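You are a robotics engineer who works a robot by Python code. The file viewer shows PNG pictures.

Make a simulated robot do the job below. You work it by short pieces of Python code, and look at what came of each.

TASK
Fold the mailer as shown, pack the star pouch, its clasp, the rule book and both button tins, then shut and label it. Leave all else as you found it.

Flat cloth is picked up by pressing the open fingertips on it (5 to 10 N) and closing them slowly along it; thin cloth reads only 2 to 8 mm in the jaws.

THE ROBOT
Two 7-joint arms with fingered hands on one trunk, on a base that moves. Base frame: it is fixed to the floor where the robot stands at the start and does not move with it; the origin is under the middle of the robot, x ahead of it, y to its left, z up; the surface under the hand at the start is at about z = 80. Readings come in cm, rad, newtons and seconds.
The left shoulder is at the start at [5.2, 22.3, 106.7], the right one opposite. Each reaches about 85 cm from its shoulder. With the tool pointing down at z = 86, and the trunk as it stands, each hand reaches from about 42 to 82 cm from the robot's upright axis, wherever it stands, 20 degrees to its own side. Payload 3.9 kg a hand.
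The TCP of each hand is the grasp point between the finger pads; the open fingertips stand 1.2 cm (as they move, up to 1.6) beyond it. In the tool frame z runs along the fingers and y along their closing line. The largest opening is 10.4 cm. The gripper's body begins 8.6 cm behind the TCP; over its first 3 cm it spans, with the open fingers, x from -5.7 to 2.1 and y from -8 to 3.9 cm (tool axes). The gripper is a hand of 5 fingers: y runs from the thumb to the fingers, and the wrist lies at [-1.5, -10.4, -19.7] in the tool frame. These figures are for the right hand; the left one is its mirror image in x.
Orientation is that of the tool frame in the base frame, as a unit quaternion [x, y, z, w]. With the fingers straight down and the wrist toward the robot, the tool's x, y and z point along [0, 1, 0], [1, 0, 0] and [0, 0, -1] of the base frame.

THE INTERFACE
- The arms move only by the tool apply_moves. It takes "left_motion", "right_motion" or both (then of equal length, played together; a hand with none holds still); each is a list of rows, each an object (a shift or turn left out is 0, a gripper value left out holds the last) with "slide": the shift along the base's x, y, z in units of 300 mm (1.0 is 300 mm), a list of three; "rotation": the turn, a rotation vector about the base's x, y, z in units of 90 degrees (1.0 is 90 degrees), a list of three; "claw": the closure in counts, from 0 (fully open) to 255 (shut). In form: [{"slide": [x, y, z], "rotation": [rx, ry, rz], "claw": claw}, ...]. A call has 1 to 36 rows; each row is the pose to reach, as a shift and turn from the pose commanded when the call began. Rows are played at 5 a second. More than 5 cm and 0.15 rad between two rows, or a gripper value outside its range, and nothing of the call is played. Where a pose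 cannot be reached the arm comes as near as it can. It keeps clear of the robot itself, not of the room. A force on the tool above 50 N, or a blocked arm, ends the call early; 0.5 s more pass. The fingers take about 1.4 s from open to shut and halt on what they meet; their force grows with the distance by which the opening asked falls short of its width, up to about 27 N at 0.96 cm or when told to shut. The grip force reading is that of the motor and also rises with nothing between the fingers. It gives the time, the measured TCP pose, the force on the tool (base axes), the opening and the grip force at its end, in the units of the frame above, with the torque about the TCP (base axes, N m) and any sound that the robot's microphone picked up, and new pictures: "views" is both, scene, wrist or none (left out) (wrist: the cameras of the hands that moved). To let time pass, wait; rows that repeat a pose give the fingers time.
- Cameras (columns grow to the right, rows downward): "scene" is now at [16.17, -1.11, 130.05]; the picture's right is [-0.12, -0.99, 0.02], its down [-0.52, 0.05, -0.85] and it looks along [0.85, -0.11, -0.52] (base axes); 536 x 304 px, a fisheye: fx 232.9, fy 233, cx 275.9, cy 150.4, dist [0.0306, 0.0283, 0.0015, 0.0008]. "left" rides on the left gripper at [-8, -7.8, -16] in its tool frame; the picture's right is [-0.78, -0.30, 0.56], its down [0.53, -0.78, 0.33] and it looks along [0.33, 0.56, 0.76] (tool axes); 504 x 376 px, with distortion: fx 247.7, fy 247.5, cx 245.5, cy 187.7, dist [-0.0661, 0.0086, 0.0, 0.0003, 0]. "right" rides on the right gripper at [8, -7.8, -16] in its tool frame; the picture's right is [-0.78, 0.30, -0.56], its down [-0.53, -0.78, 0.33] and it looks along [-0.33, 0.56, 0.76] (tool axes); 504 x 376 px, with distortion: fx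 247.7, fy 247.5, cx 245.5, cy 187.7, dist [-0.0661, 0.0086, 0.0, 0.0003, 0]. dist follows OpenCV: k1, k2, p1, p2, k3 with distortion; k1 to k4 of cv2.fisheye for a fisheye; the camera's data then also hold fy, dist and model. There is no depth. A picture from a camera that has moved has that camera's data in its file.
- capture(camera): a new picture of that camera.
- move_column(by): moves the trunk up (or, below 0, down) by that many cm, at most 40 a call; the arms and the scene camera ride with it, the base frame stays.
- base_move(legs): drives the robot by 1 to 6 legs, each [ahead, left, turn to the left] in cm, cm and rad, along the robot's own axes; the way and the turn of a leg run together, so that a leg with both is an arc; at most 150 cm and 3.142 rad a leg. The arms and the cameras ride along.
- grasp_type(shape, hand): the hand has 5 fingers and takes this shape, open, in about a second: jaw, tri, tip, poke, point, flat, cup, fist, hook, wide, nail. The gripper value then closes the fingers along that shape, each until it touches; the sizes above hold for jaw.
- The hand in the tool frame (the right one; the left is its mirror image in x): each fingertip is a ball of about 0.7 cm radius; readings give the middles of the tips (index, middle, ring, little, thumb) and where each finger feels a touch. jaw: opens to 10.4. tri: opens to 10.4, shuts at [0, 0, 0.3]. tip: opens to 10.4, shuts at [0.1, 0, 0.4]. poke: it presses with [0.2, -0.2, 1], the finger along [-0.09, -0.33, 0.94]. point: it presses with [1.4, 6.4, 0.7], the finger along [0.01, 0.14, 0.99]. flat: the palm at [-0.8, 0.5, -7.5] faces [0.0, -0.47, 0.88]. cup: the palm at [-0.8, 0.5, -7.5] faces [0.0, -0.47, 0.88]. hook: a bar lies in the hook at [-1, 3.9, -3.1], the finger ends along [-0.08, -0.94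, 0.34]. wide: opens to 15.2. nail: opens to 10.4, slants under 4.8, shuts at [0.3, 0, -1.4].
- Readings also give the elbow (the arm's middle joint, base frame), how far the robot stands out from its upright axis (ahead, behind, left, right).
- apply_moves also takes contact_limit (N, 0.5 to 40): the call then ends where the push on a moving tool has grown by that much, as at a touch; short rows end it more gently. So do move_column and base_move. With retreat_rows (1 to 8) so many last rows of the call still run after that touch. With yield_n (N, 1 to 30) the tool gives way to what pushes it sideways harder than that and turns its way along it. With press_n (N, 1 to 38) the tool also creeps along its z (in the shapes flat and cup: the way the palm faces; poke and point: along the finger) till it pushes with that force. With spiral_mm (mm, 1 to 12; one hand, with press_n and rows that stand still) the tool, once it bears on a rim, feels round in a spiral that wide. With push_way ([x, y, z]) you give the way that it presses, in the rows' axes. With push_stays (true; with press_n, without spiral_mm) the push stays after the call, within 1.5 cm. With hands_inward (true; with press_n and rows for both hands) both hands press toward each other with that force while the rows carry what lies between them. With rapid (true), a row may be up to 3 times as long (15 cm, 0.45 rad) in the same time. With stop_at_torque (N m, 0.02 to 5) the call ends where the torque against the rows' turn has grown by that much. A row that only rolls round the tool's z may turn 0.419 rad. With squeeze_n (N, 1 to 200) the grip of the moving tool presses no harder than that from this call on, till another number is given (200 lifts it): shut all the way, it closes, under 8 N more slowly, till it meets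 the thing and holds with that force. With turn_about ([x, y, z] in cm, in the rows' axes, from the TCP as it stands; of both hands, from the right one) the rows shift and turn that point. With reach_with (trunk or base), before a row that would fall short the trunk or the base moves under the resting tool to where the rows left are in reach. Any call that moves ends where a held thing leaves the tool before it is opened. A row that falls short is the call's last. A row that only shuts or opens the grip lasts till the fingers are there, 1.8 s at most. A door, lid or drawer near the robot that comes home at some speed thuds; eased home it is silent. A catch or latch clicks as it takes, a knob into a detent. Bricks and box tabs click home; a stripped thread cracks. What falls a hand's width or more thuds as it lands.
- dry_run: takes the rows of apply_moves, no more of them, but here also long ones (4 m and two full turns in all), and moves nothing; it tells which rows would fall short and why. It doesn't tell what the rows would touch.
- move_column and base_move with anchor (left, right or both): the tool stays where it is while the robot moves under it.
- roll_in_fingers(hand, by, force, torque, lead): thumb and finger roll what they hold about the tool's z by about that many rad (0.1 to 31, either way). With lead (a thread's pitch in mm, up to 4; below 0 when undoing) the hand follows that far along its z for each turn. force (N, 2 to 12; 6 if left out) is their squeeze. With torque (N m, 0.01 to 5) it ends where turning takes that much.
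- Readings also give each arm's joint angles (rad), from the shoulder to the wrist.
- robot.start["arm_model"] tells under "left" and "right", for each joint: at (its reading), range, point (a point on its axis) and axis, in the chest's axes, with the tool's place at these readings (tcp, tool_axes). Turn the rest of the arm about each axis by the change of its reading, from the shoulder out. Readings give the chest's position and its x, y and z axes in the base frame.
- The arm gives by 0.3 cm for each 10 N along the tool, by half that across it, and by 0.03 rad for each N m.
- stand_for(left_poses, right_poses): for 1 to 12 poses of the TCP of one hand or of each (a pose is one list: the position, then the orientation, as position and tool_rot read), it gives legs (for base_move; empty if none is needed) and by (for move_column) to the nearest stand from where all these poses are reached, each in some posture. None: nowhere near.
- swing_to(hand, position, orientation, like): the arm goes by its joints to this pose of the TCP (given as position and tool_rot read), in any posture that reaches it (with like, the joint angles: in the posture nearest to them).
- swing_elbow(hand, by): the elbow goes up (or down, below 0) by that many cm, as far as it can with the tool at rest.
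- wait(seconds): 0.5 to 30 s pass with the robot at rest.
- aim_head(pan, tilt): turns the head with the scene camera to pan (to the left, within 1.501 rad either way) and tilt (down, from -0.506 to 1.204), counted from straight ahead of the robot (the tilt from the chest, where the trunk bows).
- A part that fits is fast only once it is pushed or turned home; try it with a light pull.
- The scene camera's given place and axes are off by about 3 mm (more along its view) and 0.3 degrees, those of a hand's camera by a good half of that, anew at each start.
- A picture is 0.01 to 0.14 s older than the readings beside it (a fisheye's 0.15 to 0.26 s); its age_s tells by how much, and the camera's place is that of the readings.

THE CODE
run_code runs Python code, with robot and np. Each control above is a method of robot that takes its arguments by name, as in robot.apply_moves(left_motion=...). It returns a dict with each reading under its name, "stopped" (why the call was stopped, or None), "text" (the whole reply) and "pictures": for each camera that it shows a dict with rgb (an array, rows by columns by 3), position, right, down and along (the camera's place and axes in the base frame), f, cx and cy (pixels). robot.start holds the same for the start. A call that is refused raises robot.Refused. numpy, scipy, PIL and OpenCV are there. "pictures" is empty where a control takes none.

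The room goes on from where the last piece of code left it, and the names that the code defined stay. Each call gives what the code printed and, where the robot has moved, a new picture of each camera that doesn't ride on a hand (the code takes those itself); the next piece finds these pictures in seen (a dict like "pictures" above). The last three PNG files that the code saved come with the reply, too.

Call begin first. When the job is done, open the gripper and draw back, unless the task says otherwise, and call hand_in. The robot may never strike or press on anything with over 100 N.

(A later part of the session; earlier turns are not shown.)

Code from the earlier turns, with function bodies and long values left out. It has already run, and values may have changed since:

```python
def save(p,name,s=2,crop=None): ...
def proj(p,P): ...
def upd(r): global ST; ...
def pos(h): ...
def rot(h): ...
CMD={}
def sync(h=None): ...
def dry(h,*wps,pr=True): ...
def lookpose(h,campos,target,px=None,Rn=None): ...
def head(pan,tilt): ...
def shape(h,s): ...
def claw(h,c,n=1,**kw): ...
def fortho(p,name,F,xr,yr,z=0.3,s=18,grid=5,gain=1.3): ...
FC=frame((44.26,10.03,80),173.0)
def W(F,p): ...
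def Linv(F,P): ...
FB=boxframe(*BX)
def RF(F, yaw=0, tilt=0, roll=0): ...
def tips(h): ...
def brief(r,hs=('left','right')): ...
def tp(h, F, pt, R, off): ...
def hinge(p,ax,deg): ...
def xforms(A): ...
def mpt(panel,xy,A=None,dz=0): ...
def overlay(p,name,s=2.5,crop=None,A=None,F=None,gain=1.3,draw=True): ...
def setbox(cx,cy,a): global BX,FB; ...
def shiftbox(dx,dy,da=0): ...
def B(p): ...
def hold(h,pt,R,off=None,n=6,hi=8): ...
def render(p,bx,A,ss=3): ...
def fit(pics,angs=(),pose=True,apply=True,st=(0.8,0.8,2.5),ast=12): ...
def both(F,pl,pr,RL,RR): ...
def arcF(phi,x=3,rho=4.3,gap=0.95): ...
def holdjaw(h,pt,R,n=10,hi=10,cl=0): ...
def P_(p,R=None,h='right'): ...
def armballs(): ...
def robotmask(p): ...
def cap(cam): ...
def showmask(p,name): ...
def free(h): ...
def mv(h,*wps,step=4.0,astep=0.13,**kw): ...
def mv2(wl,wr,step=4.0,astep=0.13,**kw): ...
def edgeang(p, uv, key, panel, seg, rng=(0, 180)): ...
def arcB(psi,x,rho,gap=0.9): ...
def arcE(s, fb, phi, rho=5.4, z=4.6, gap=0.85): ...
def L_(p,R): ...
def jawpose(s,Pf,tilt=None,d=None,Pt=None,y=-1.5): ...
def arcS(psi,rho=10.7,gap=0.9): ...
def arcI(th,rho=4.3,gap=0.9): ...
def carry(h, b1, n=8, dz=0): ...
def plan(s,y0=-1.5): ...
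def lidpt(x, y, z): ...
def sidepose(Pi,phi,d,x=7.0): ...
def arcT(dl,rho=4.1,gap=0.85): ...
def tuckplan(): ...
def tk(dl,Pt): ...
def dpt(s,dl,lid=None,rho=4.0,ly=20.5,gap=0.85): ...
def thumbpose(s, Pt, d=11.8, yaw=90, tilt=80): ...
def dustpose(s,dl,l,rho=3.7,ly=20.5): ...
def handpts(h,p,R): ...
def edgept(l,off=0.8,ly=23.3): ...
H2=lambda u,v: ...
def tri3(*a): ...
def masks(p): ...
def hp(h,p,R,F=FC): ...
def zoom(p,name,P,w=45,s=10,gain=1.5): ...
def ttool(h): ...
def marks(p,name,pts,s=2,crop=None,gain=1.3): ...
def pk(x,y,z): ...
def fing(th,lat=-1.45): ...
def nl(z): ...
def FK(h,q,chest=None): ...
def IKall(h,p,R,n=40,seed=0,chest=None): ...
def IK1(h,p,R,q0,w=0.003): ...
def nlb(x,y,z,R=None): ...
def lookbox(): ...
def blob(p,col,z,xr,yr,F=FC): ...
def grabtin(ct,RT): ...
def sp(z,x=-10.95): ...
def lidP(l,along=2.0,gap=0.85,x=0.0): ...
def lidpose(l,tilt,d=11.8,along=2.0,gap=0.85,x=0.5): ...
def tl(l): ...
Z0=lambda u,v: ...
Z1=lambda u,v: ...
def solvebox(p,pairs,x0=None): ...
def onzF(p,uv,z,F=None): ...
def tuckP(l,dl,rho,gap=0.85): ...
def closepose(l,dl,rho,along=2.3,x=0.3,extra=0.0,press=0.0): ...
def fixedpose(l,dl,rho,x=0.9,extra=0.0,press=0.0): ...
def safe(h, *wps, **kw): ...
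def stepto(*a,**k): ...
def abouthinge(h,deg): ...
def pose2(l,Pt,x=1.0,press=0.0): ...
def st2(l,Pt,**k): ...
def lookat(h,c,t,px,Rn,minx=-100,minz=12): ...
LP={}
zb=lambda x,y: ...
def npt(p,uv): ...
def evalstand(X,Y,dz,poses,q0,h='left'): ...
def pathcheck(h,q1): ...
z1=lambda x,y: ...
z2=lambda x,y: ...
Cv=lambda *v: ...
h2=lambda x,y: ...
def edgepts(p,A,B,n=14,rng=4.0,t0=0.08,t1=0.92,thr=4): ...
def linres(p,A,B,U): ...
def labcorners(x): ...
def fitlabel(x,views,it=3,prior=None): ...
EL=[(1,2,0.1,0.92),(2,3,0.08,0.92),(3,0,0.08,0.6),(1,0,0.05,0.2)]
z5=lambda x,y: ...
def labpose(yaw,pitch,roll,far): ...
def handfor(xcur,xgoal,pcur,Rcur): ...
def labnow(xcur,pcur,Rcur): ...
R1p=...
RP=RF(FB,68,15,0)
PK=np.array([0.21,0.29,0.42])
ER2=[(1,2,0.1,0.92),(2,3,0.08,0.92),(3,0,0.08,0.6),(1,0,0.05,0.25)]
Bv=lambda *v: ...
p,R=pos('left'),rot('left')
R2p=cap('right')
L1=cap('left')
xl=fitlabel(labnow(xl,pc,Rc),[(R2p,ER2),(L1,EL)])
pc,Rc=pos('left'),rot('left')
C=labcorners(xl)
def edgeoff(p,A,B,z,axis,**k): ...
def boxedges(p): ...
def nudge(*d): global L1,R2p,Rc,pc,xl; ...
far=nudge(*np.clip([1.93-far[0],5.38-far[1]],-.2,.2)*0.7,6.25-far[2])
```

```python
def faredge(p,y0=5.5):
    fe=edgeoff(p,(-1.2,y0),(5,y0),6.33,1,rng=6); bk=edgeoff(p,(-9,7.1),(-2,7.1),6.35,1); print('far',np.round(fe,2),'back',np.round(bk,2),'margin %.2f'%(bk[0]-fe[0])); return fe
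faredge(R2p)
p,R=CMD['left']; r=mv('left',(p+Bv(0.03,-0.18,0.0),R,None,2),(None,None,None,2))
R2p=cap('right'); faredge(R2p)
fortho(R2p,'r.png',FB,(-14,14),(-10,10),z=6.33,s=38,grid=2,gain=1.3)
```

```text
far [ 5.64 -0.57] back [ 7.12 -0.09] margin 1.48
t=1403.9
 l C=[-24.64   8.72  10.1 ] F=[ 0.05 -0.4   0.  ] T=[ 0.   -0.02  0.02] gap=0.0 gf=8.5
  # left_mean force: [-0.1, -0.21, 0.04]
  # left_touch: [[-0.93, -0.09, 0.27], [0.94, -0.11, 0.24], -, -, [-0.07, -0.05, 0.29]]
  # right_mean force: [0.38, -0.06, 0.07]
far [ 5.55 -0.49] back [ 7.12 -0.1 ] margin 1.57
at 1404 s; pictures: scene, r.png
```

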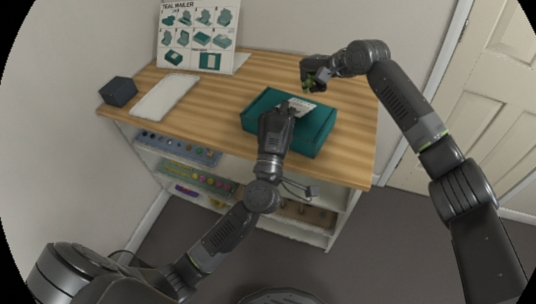

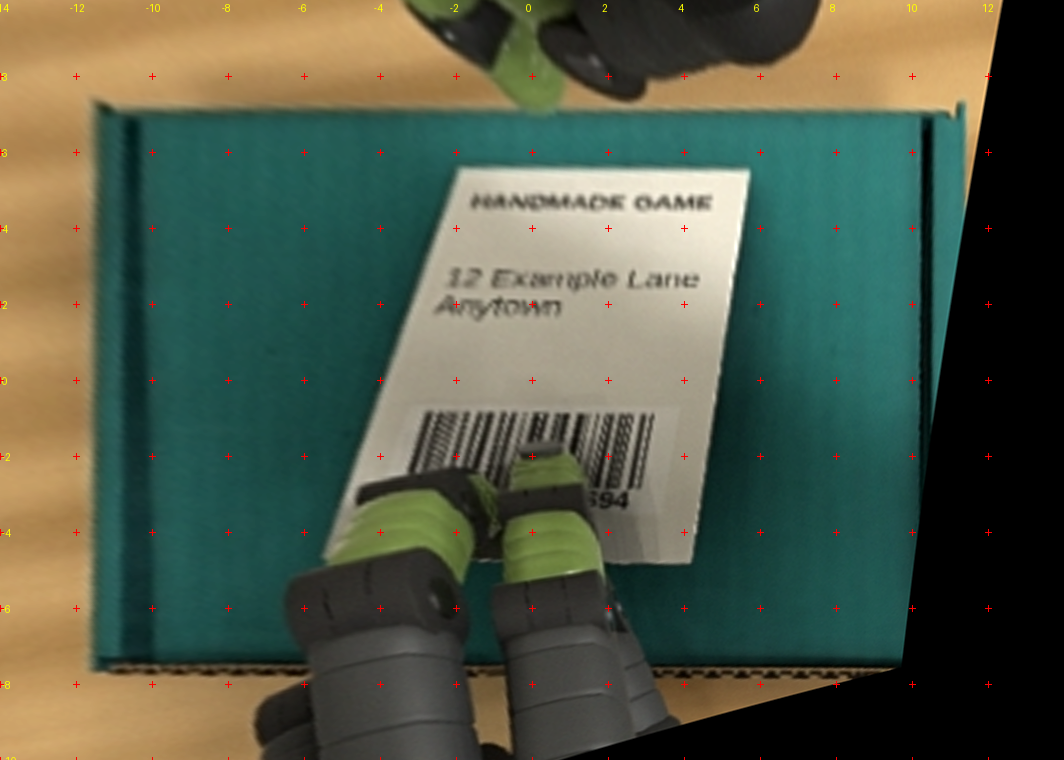

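```python
safe('right',tp('right',FB,(1.9,4.9,8.1),RP,PK),step=1.0)
print(Linv(FB,tips('right'))[0])
r=mv('right',tp('right',FB,(1.9,4.9,7.15),RP,PK),step=0.12,contact_limit=1.8)
print(Linv(FB,tips('right'))[0])
r=mv('right',(None,None,None,5),press_n=2.5,push_way=[0,0,-1],push_stays=True)
print(Linv(FB,tips('right'))[0],r.get('heard'))
R2p=cap('right'); L1=cap('left')
fortho(R2p,'r.png',FB,(-14,14),(-10,10),z=6.33,s=38,grid=2,gain=1.3); save(L1,'l.png',s=5,crop=(220,165,420,315))
```

```text
[2.04 4.84 8.1 ]
t=1407.0 STOP stopped in row 8 (right hand): the force on the tool changed by as muc
 r C=[-22.31  17.43   7.72] F=[ 0.22 -0.17  1.4 ] T=[0. 0. 0.] gap=0.0 gf=0.0
  # left_touch: [[-1.03, -0.11, 0.26], [0.92, 0.05, 0.33], -, -, [-0.09, -0.09, 0.32]]
  # right_touch: [[0.53, 0.29, 0.99], -, -, -, -]
[2.2  4.73 7.43]
t=1408.2
 r C=[-22.27  17.45   7.69] F=[ 0.06 -0.5   3.3 ] T=[-0.    0.01  0.  ] gap=0.0 gf=0.0
  # left_mean force: [-0.28, 0.24, 0.02]
  # left_touch: [[-0.9, -0.06, 0.29], [0.92, 0.0, 0.33], -, -, [-0.05, -0.11, 0.3]]
  # right_mean force: [0.26, 0.0, 1.86]
  # right_still pressing with: 2.5
  # right_touch: [[0.44, 0.28, 1.08], -, -, -, -]
[2.24 4.76 7.4 ] None
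at 1408 s; pictures: scene, r.png, l.png
```

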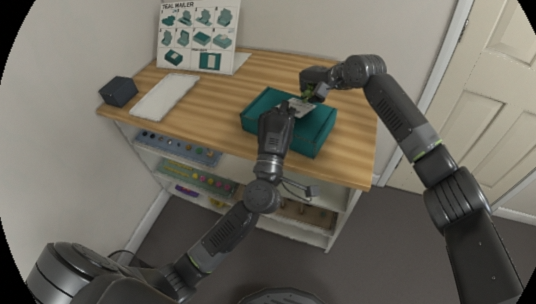

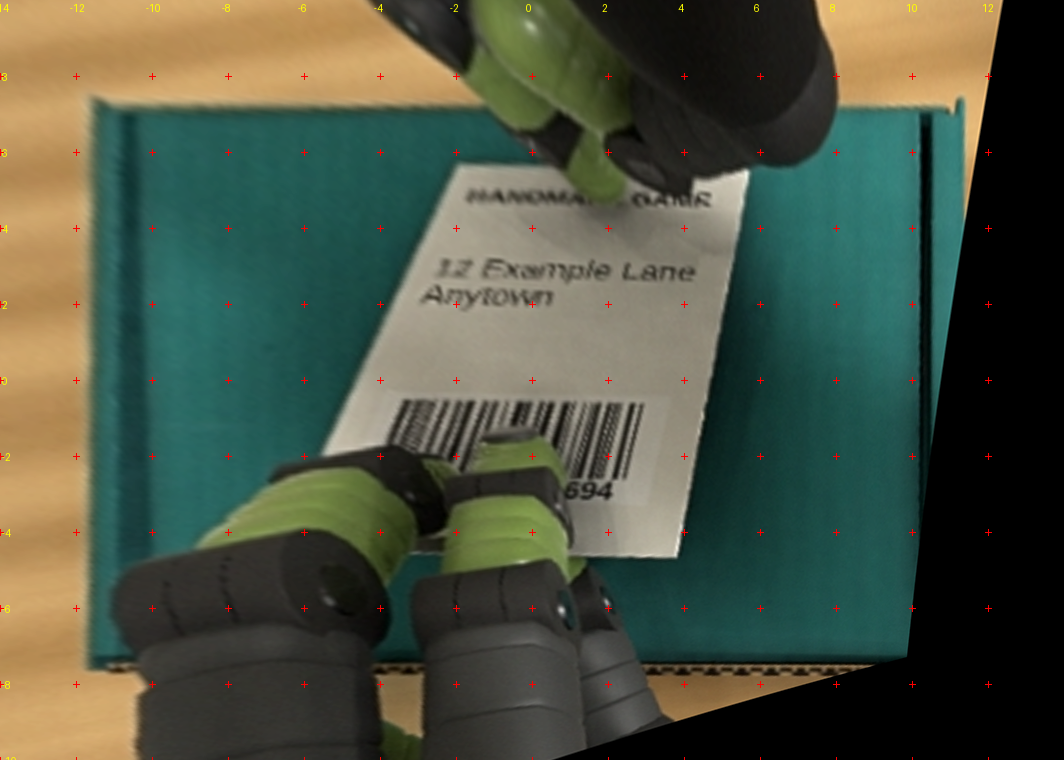

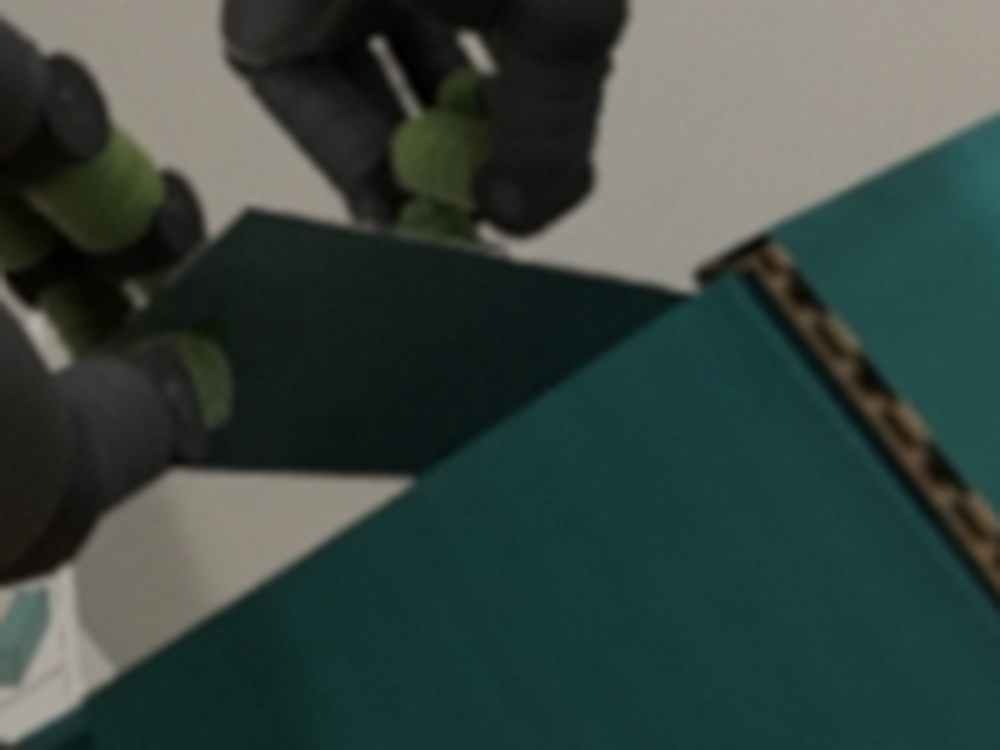

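```python
p,R=CMD['left']
r=safe('left',(None,None,232,3)); brief(r)
L1=cap('left'); save(L1,'l0.png',s=5,crop=(220,165,420,315))
r=safe('left',(p+Bv(0,-1.2,-0.2),R,None,4),(p+Bv(0,-2.6,-0.3),R,None,5),(p+Bv(0,-5,0.3),R,None,4),step=0.6); brief(r)
R2p=cap('right'); L1=cap('left')
fortho(R2p,'r.png',FB,(-14,14),(-10,10),z=6.2,s=38,grid=2,gain=1.3); save(L1,'l.png',s=2)
```

```text
t=1409.8
 l C=[-24.64   8.71  10.11] F=[-0.15 -0.42 -0.4 ] T=[-0.01  0.01 -0.01] gap=0.72 gf=0.0
 r C=[-22.26  17.54   7.58] F=[0.55 0.47 2.3 ] T=[0.01 0.04 0.01] gap=0.0 gf=0.0
  # left_mean force: [-0.06, 0.35, -0.1]
  # right_mean force: [0.06, -0.31, 2.29]
  # right_still pressing with: 2.5
  # right_touch: [[0.49, 0.29, 1.13], -, -, -, -]
t=1413.8
 l C=[-25.26   3.68  10.5 ] F=[0.36 0.35 0.1 ] T=[ 0.01 -0.01  0.01] gap=0.97 gf=0.0
 r C=[-22.35  17.37   7.32] F=[0.78 0.2  2.7 ] T=[0.01 0.04 0.01] gap=0.0 gf=0.1
  # right_still pressing with: 2.5
  # right_touch: [[0.58, 0.37, 1.05], -, -, -, -]
at 1414 s; pictures: scene, l0.png, r.png, l.png
```

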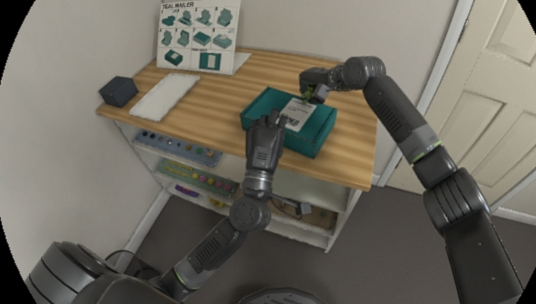

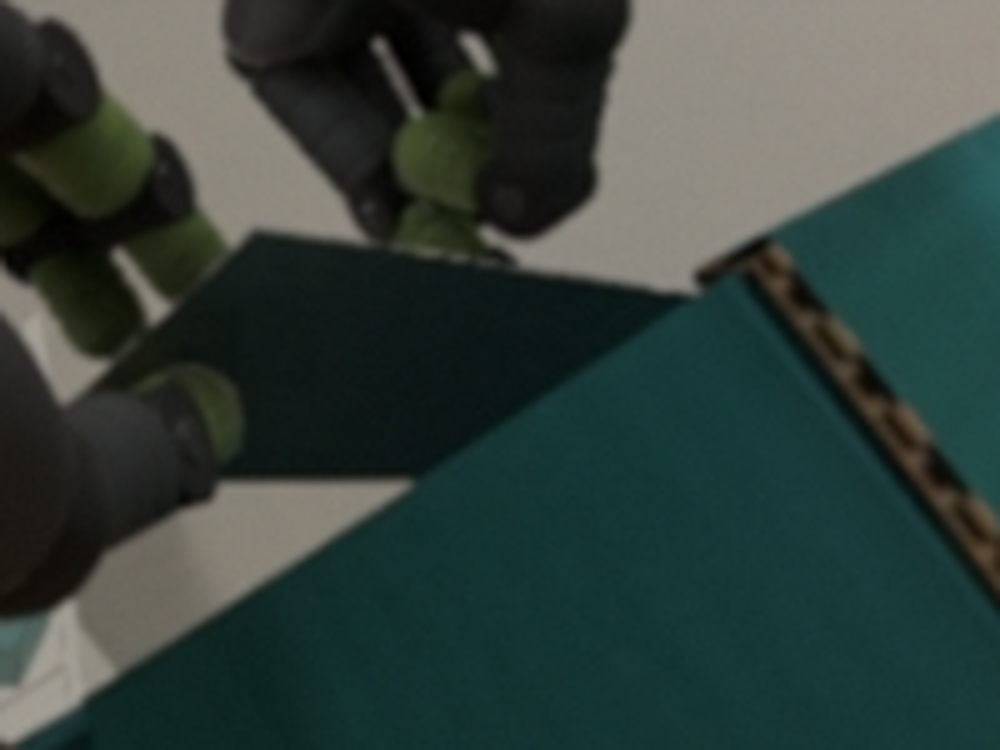

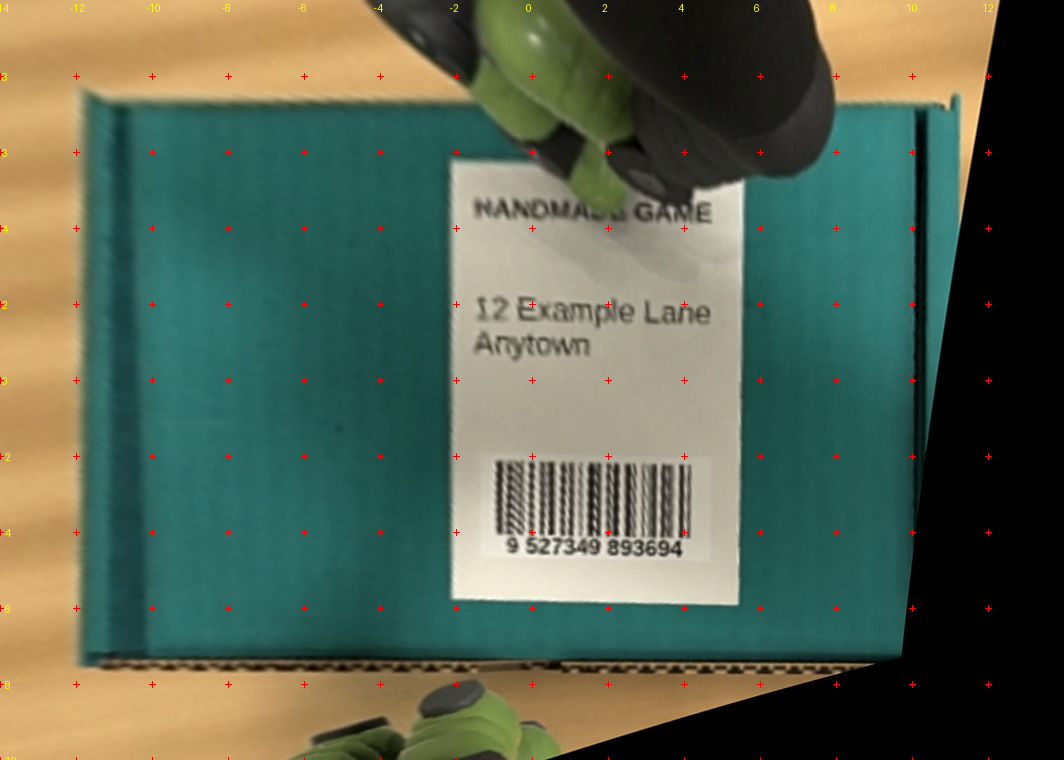

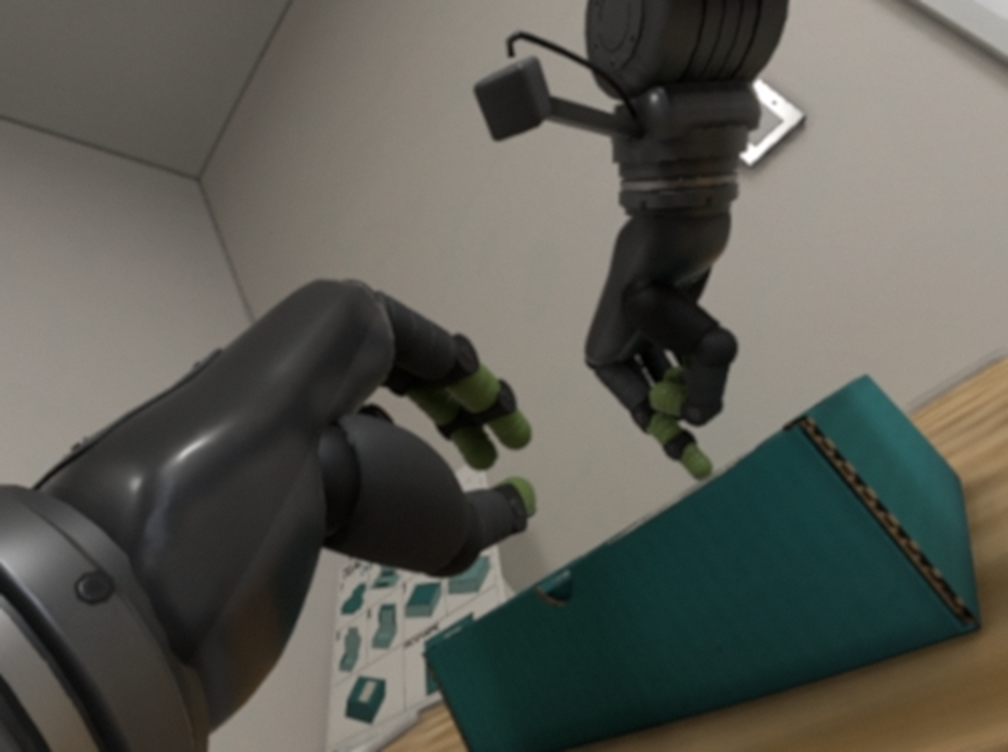

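```python
r=safe('left',(p+Bv(-1,-9,6),R),step=2)
r=mv('right',(None,None,None,8),press_n=6,push_way=[0,0,-1]); print(Linv(FB,tips('right'))[0],r.get('heard'))
def lift(dz=1.5):
    sync('right'); pp,RR_=CMD['right']; safe('right',(pp+[0,0,dz],RR_),step=0.6)
def pressat(x,y,F=6,n=8):
    zs=6.35-0.03*(7-y)+0.75
    safe('right',tp('right',FB,(x,y,zs+1.2),RP,PK),step=2.5)
    safe('right',tp('right',FB,(x,y,zs+0.45),RP,PK),step=0.5)
    r=mv('right',tp('right',FB,(x,y,zs-0.35),RP,PK),step=0.12,contact_limit=2,quiet=True); z0=Linv(FB,tips('right'))[0]
    r=mv('right',(None,None,None,n),press_n=F,push_way=[0,0,-1],quiet=True); print((x,y),'touch',z0,'pressed',Linv(FB,tips('right'))[0],np.array(r['right_contact_force'])@FB[1],r.get('heard'))
    lift()
lift()
pressat(1.85,-0.2,F=7,n=10)
R2p=cap('right'); fortho(R2p,'r.png',FB,(-14,14),(-10,10),z=6.2,s=38,grid=2,gain=1.3)
```

```text
t=1416.9
 r C=[-22.4   17.34   7.3 ] F=[ 0.24 -0.27  6.6 ] T=[ 0.04  0.03 -0.01] gap=0.0 gf=0.0
  # left_mean force: [0.1, 0.15, 0.03]
  # right_mean force: [-0.22, -0.42, 5.03]
  # right_touch: [[0.48, 0.31, 1.11], -, -, -, -]
[2.11 4.61 6.97] None
(1.85, -0.2) touch [ 2.03 -0.22  6.85] pressed [ 2.12 -0.44  6.82] [ 3.5  -0.47  7.1 ] None
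at 1425 s; pictures: scene, r.png
```

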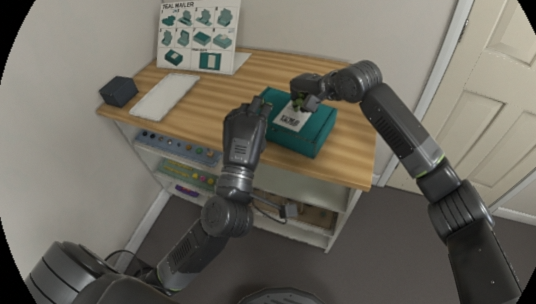

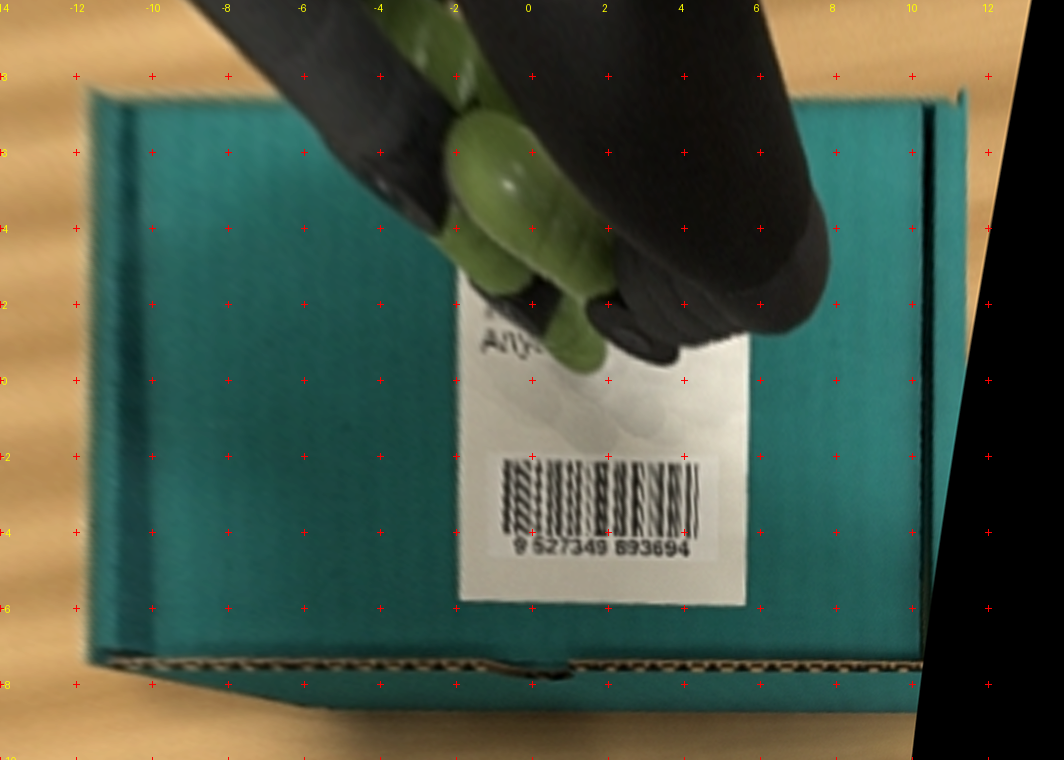

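```python
safe('left',(W(FB,(-17,-11,17)),CMD['left'][1]),step=3)
for x,y in [(-0.7,4.3),(4.5,4.3),(4.5,-0.2),(-0.7,-0.2),(-0.7,-4.7),(1.85,-4.7),(4.5,-4.7)]:
    pressat(x,y,F=5,n=6)
R2p=cap('right'); fortho(R2p,'r.png',FB,(-14,14),(-10,10),z=6.2,s=38,grid=2,gain=1.3)
```

```text
(-0.7, 4.3) touch [-0.65  4.2   7.13] pressed [-0.42  4.26  6.97] [ 0.81 -0.58  6.5 ] None
(4.5, 4.3) touch [4.64 4.23 7.02] pressed [4.72 4.21 7.  ] [ 0.35 -0.1   5.9 ] None
(4.5, -0.2) touch [ 4.88 -0.27  6.88] pressed [ 4.89 -0.32  6.83] [ 1.32 -0.53  5.9 ] None
(-0.7, -0.2) touch [-0.55 -0.28  6.85] pressed [-0.54 -0.32  6.83] [ 0.03 -0.41  5.5 ] None
(-0.7, -4.7) touch [-0.45 -4.79  6.67] pressed [-0.21 -4.83  6.66] [-0.71  0.93  3.9 ] None
(1.85, -4.7) touch [ 2.17 -4.94  6.85] pressed [ 2.07 -4.79  6.75] [0.7  0.12 5.2 ] None
(4.5, -4.7) touch [ 4.97 -4.73  6.66] pressed [ 5.07 -4.97  6.7 ] [-1.81 -0.57  3.6 ] None
at 1470 s; pictures: scene, r.png
```

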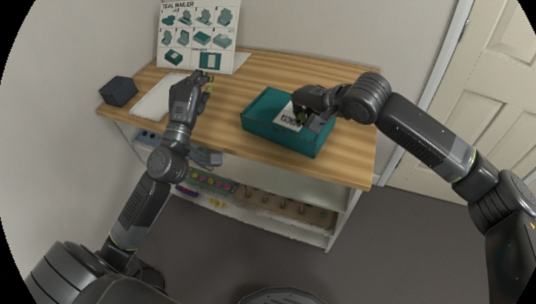

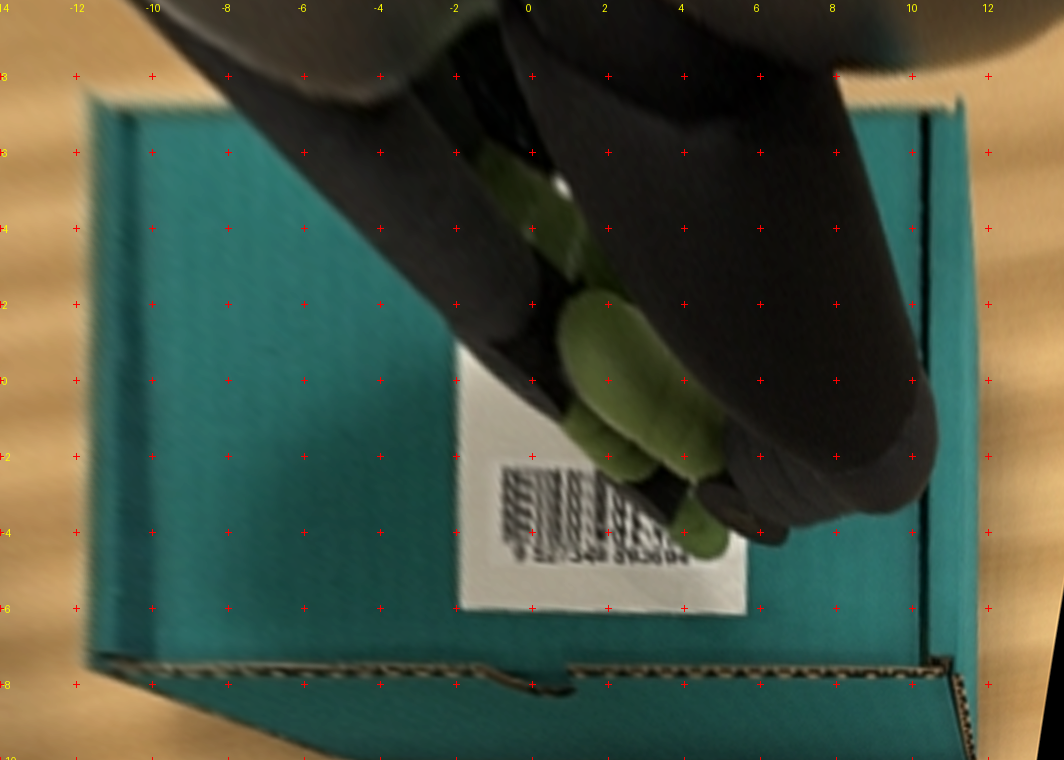

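```python
pV,RV=lookpose('right',W(FB,(11,-5,31)),W(FB,(0,0,6)),px=(130,215),Rn=RF(FB,60,5,0)); print(Linv(FB,pV))
def measure(name):
    p=cap('right')
    bk=edgeoff(p,(-9,7.2),(6,7.2),6.35,1,rng=7); lf=edgeoff(p,(-11.5,-6),(-11.5,6),6.4,0,rng=7)
    fe=edgeoff(p,(-1.2,5.6),(5,5.6),6.3,1,rng=7); ne=edgeoff(p,(-1.2,-5.9),(5,-5.9),5.95,1,rng=7); le=edgeoff(p,(-1.9,-5),(-1.9,5),6.12,0,rng=7); re=edgeoff(p,(5.7,-5),(5.7,5),6.12,0,rng=7)
    print('back',np.round(bk,2),'left',np.round(lf,2),'| far',np.round(fe,2),'near',np.round(ne,2),'l',np.round(le,2),'r',np.round(re,2),'| back margin %.2f, left margin %.2f'%(bk[0]-fe[0],le[0]-lf[0]))
    fortho(p,name,FB,(-14,14),(-10,10),z=6.2,s=38,grid=2,gain=1.2); return p
d=dry('right',(pV,RV))
safe('right',(pos('right')+[0,0,4],CMD['right'][1]),(pV,RV)); M0=measure('r0.png')
```

```text
[ 5.6   6.03 15.84]
right 2 rows: every row is in reach
right fingertips at the last pose, as now bent (base frame): [[60.8, -9.7, 95.3], [59.3, -10.3, 100.1], [57.7, -11.0, 100.7], [56.7, -11.7, 101.3], [60.4, -9.2, 99.6]]
back [ 7.08 -0.34] left [-11.47   0.52] | far [ 5.45 -1.23] near [-5.94 -1.2 ] l [-2.05  0.36] r [5.58 0.89] | back margin 1.62, left margin 9.42
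at 1472 s; pictures: scene, r0.png
```

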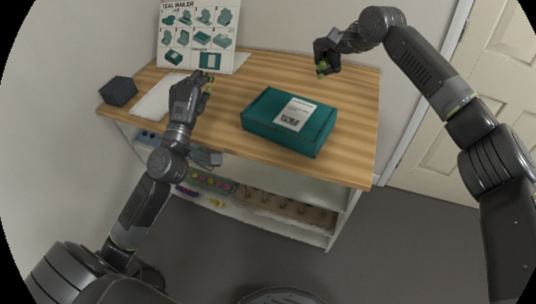

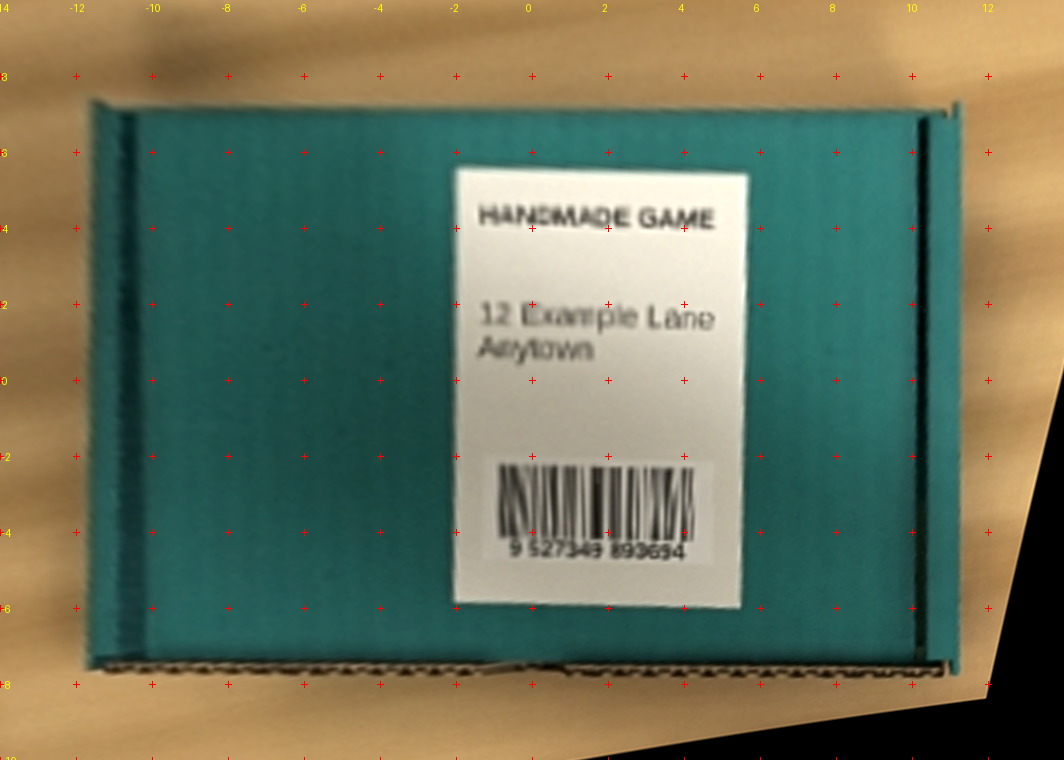

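```python
x,y=1.5,-0.5; zs=6.87
safe('right',tp('right',FB,(x,y,zs+1.5),RP,PK),step=2.5); safe('right',tp('right',FB,(x,y,zs+0.45),RP,PK),step=0.5)
r=mv('right',tp('right',FB,(x,y,zs-0.35),RP,PK),step=0.12,contact_limit=1.5,quiet=True)
r=mv('right',(None,None,None,4),press_n=2.5,push_way=[0,0,-1],quiet=True); a=Linv(FB,tips('right'))[0]
pp,RR_=CMD['right']
r=mv('right',(pp+Bv(0,0.6,0),RR_,None,6),(None,None,None,2),press_n=2.5,push_way=[0,0,-1],quiet=True); print(a,Linv(FB,tips('right'))[0],np.array(r['right_contact_force'])@FB[1],r.get('heard'))
lift(); safe('right',(pos('right')+[0,0,3],CMD['right'][1]),(pV,RV)); M1=measure('r.png')
```

```text
[ 1.46 -0.27  6.83] [ 2.19 -0.28  7.02] [ 0.02 -2.72  1.9 ] None
back [ 7.06 -0.21] left [-11.52   0.43] | far [ 5.4  -1.29] near [-6.03 -1.24] l [-2.05  0.47] r [5.62 0.87] | back margin 1.66, left margin 9.48
at 1483 s; pictures: scene, r.png
```

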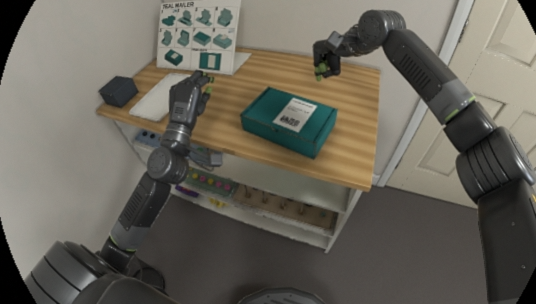

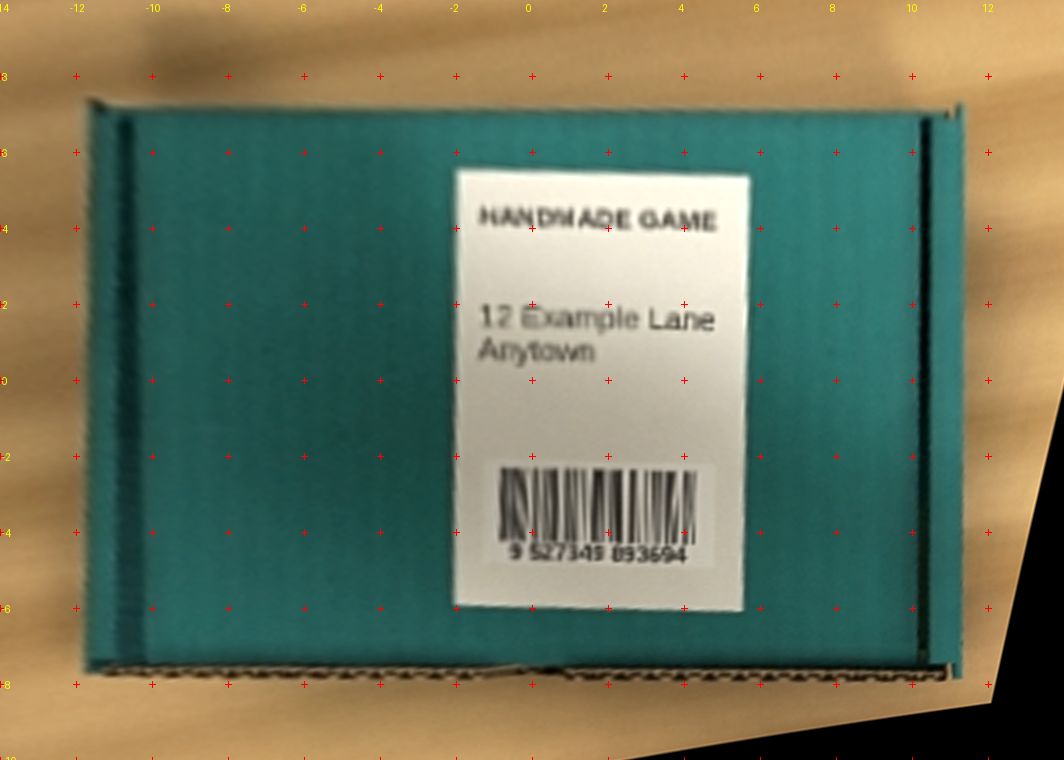

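```python
x,y=1.5,-2.0; zs=6.82
safe('right',tp('right',FB,(x,y,zs+1.5),RP,PK),step=2.5); safe('right',tp('right',FB,(x,y,zs+0.45),RP,PK),step=0.5)
r=mv('right',tp('right',FB,(x,y,zs-0.35),RP,PK),step=0.12,contact_limit=1.5,quiet=True)
r=mv('right',(None,None,None,4),press_n=3,push_way=[0,0,-1],quiet=True); a=Linv(FB,tips('right'))[0]
pp,RR_=CMD['right']
r=mv('right',(pp+Bv(0,1.3,0),RR_,None,8),(None,None,None,3),press_n=3,push_way=[0,0,-1],quiet=True); print(a,Linv(FB,tips('right'))[0],np.array(r['right_mean force'])@FB[1],r.get('heard'))
lift(); safe('right',(pos('right')+[0,0,3],CMD['right'][1]),(pV,RV)); M2=cap('right'); fortho(M2,'r.png',FB,(-14,14),(-10,10),z=6.2,s=38,grid=2,gain=1.2)
```

```text
[ 1.57 -2.04  6.95] [ 1.9  -1.09  6.85] [-0.57 -0.33  2.44] None
at 1495 s; pictures: scene, r.png
```

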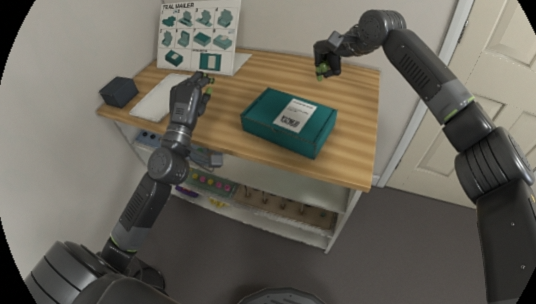

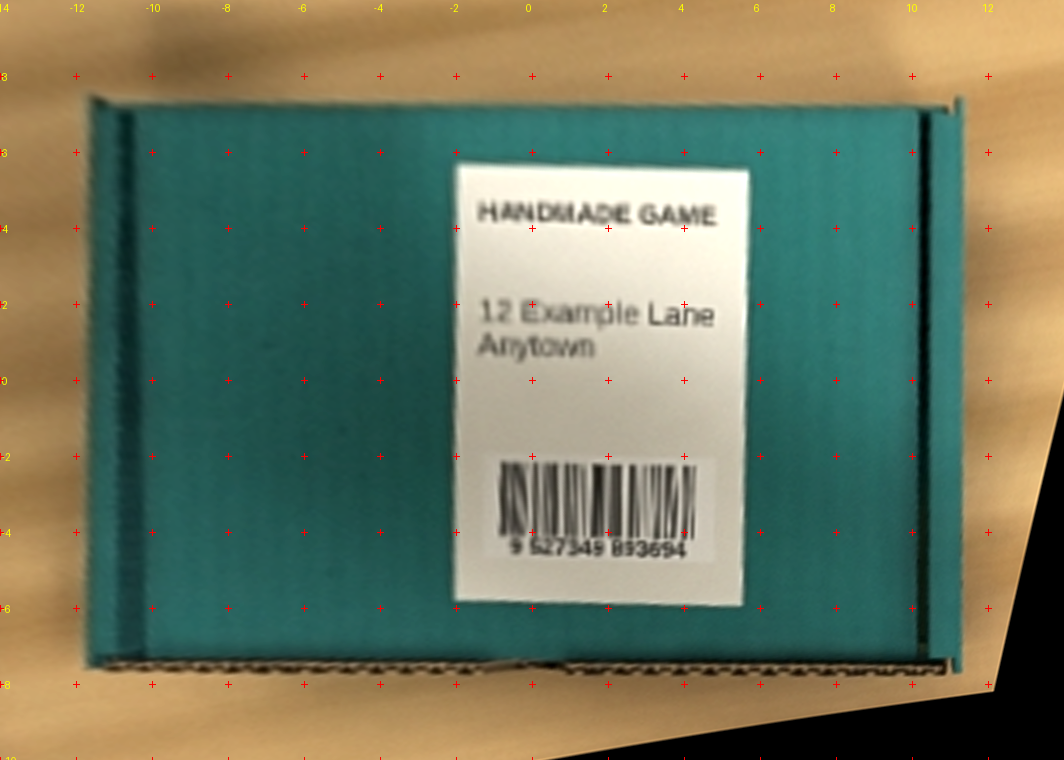

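```python
w=(W(FC,(6,4,22)),RF(FC,10,20,0)); d=dry('right',w)
if 'every row' in d['text']: safe('right',w)
shape('right','jaw'); claw('right',0,n=2,quiet=True)
w=(W(FC,(-52,-5,20)),RF(FC,5,70,0)); d=dry('left',w)
if 'every row' in d['text']: safe('left',w)
shape('left','jaw'); claw('left',0,n=2,squeeze_n=200,quiet=True)
r=upd(robot.wait(seconds=5)); brief(r)
head(0.45,0.65); S=cap('scene'); save(S,'s.png')
u=proj(S,W(FB,(0,0,4))).astype(int); marks(S,'z1.png',[],s=8,crop=(u[0]-65,u[1]-48,u[0]+65,u[1]+48))
u=proj(S,W(FC,(-88,15,5))).astype(int); marks(S,'z2.png',[W(FC,LP[k]) for k in ('dFRbot','dFLbot','dFRtop')]+[W(FC,(-85,3,0.5)),W(FC,(-68,3,0.5)),W(FC,(-98,34.4,0)),W(FC,(-56,34.4,0))],s=6,crop=(u[0]-70,u[1]-70,u[0]+110,u[1]+55))
```

```text
right 3 rows: every row is in reach
right fingertips at the last pose, as now bent (base frame): [[38.0, 6.7, 101.6], [36.8, 8.6, 106.2], [35.2, 9.2, 106.8], [34.0, 9.5, 107.4], [38.3, 8.6, 105.6]]
right jaw [[0.49, 5.64, 0.26], [-1.1, 5.64, 0.39], [-2.82, 5.2, 0.21], [-4.37, 4.91, -1.52], [0.12, -5.57, 0.21]] 9.46 [37.98, 7.0, 101.85] None
left 2 rows: every row is in reach
left fingertips at the last pose, as now bent (base frame): [[95.5, 8.0, 100.9], [97.3, 7.9, 100.9], [99.1, 14.0, 101.2], [100.3, 14.7, 101.3], [96.4, 8.9, 98.7]]
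left jaw [[-0.55, 5.58, 0.45], [1.09, 5.88, 0.36], [2.78, 5.23, 0.24], [4.28, 4.8, -1.45], [-0.03, -5.97, 0.21]] 9.79 [96.75, 8.46, 100.02] None
t=1507.3
 l C=[-52.29  -4.84  20.02] F=[-0.61  0.03 -1.1 ] T=[ 0.   -0.02  0.  ] gap=9.79 gf=0.1
 r C=[ 5.87  3.79 22.02] F=[-0.29 -0.14  0.4 ] T=[ 0.01  0.02 -0.02] gap=9.55 gf=0.1
  # left_mean force: [-0.14, -0.14, -0.02]
  # right_mean force: [0.02, -0.05, -0.04]
at 1508 s; pictures: scene, s.png, z1.png, z2.png
```

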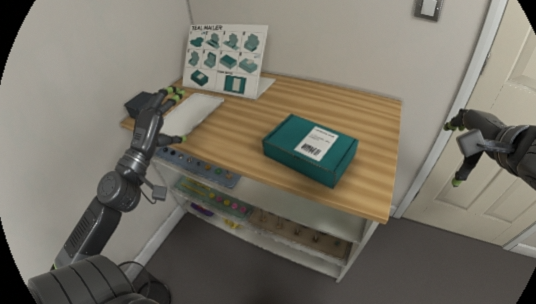

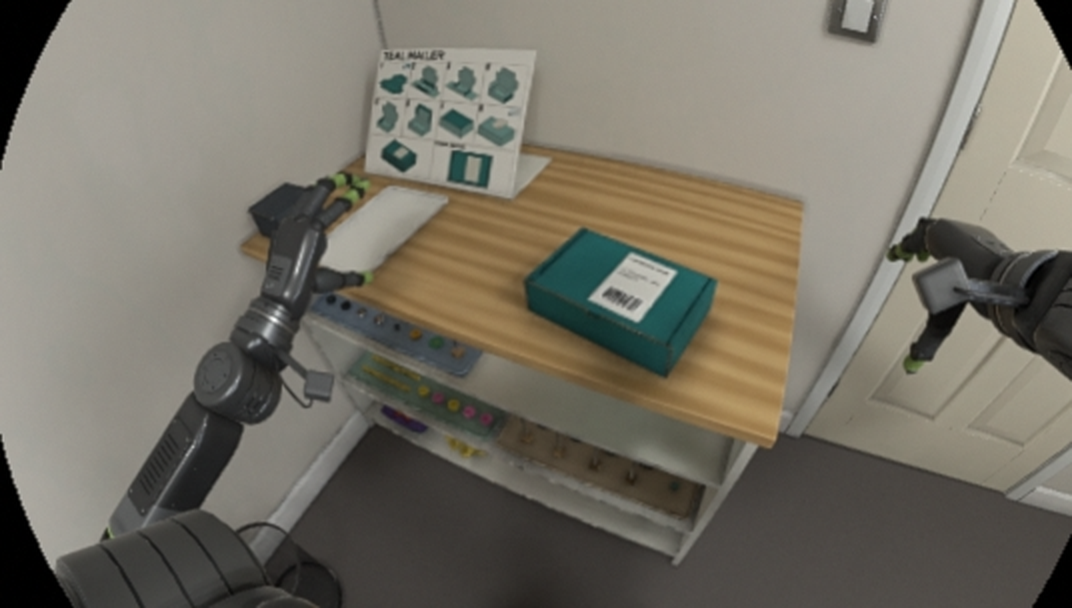

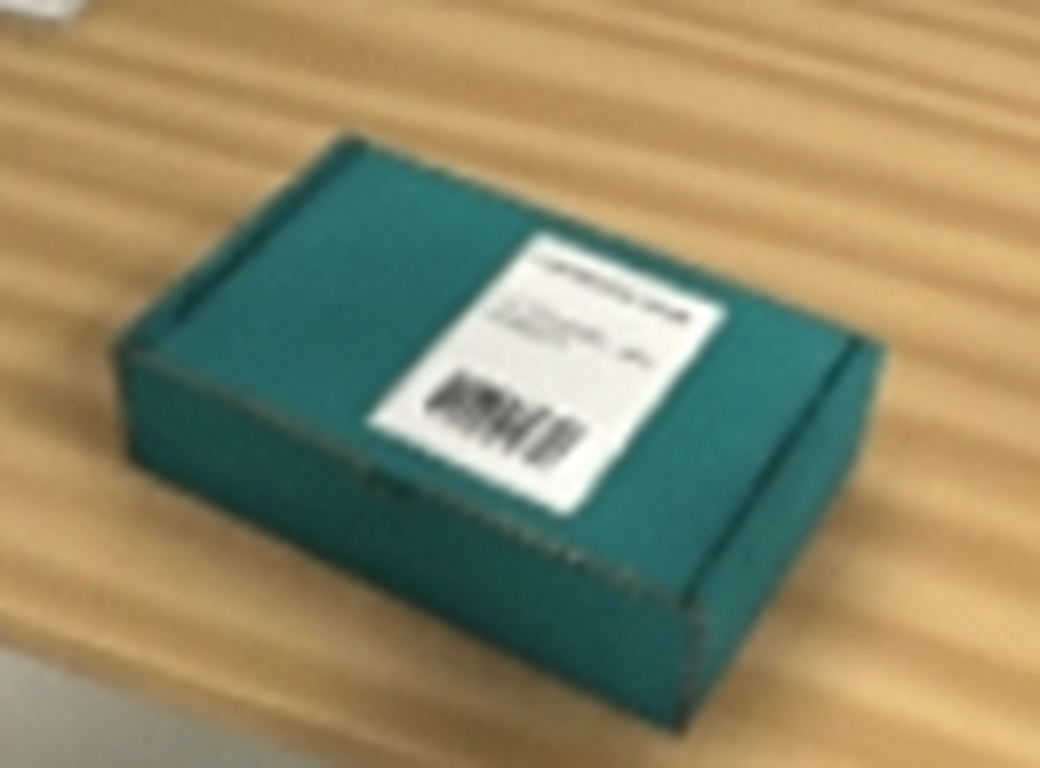

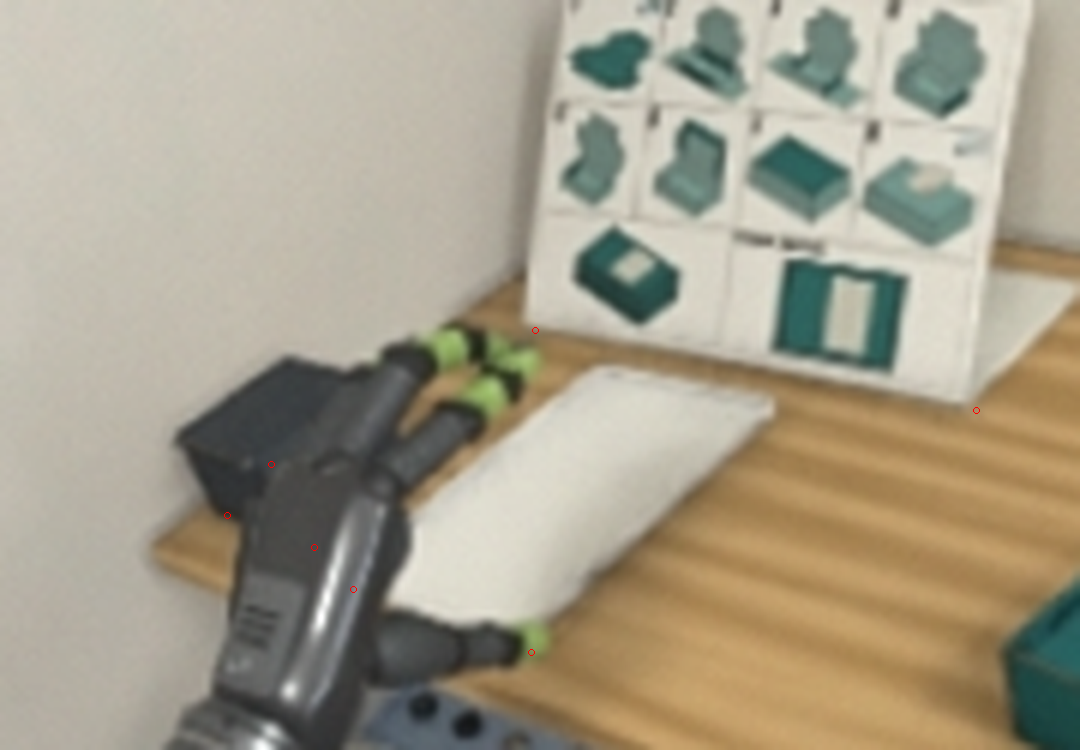

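Request:
hand_in()

```text
Handed in.
```

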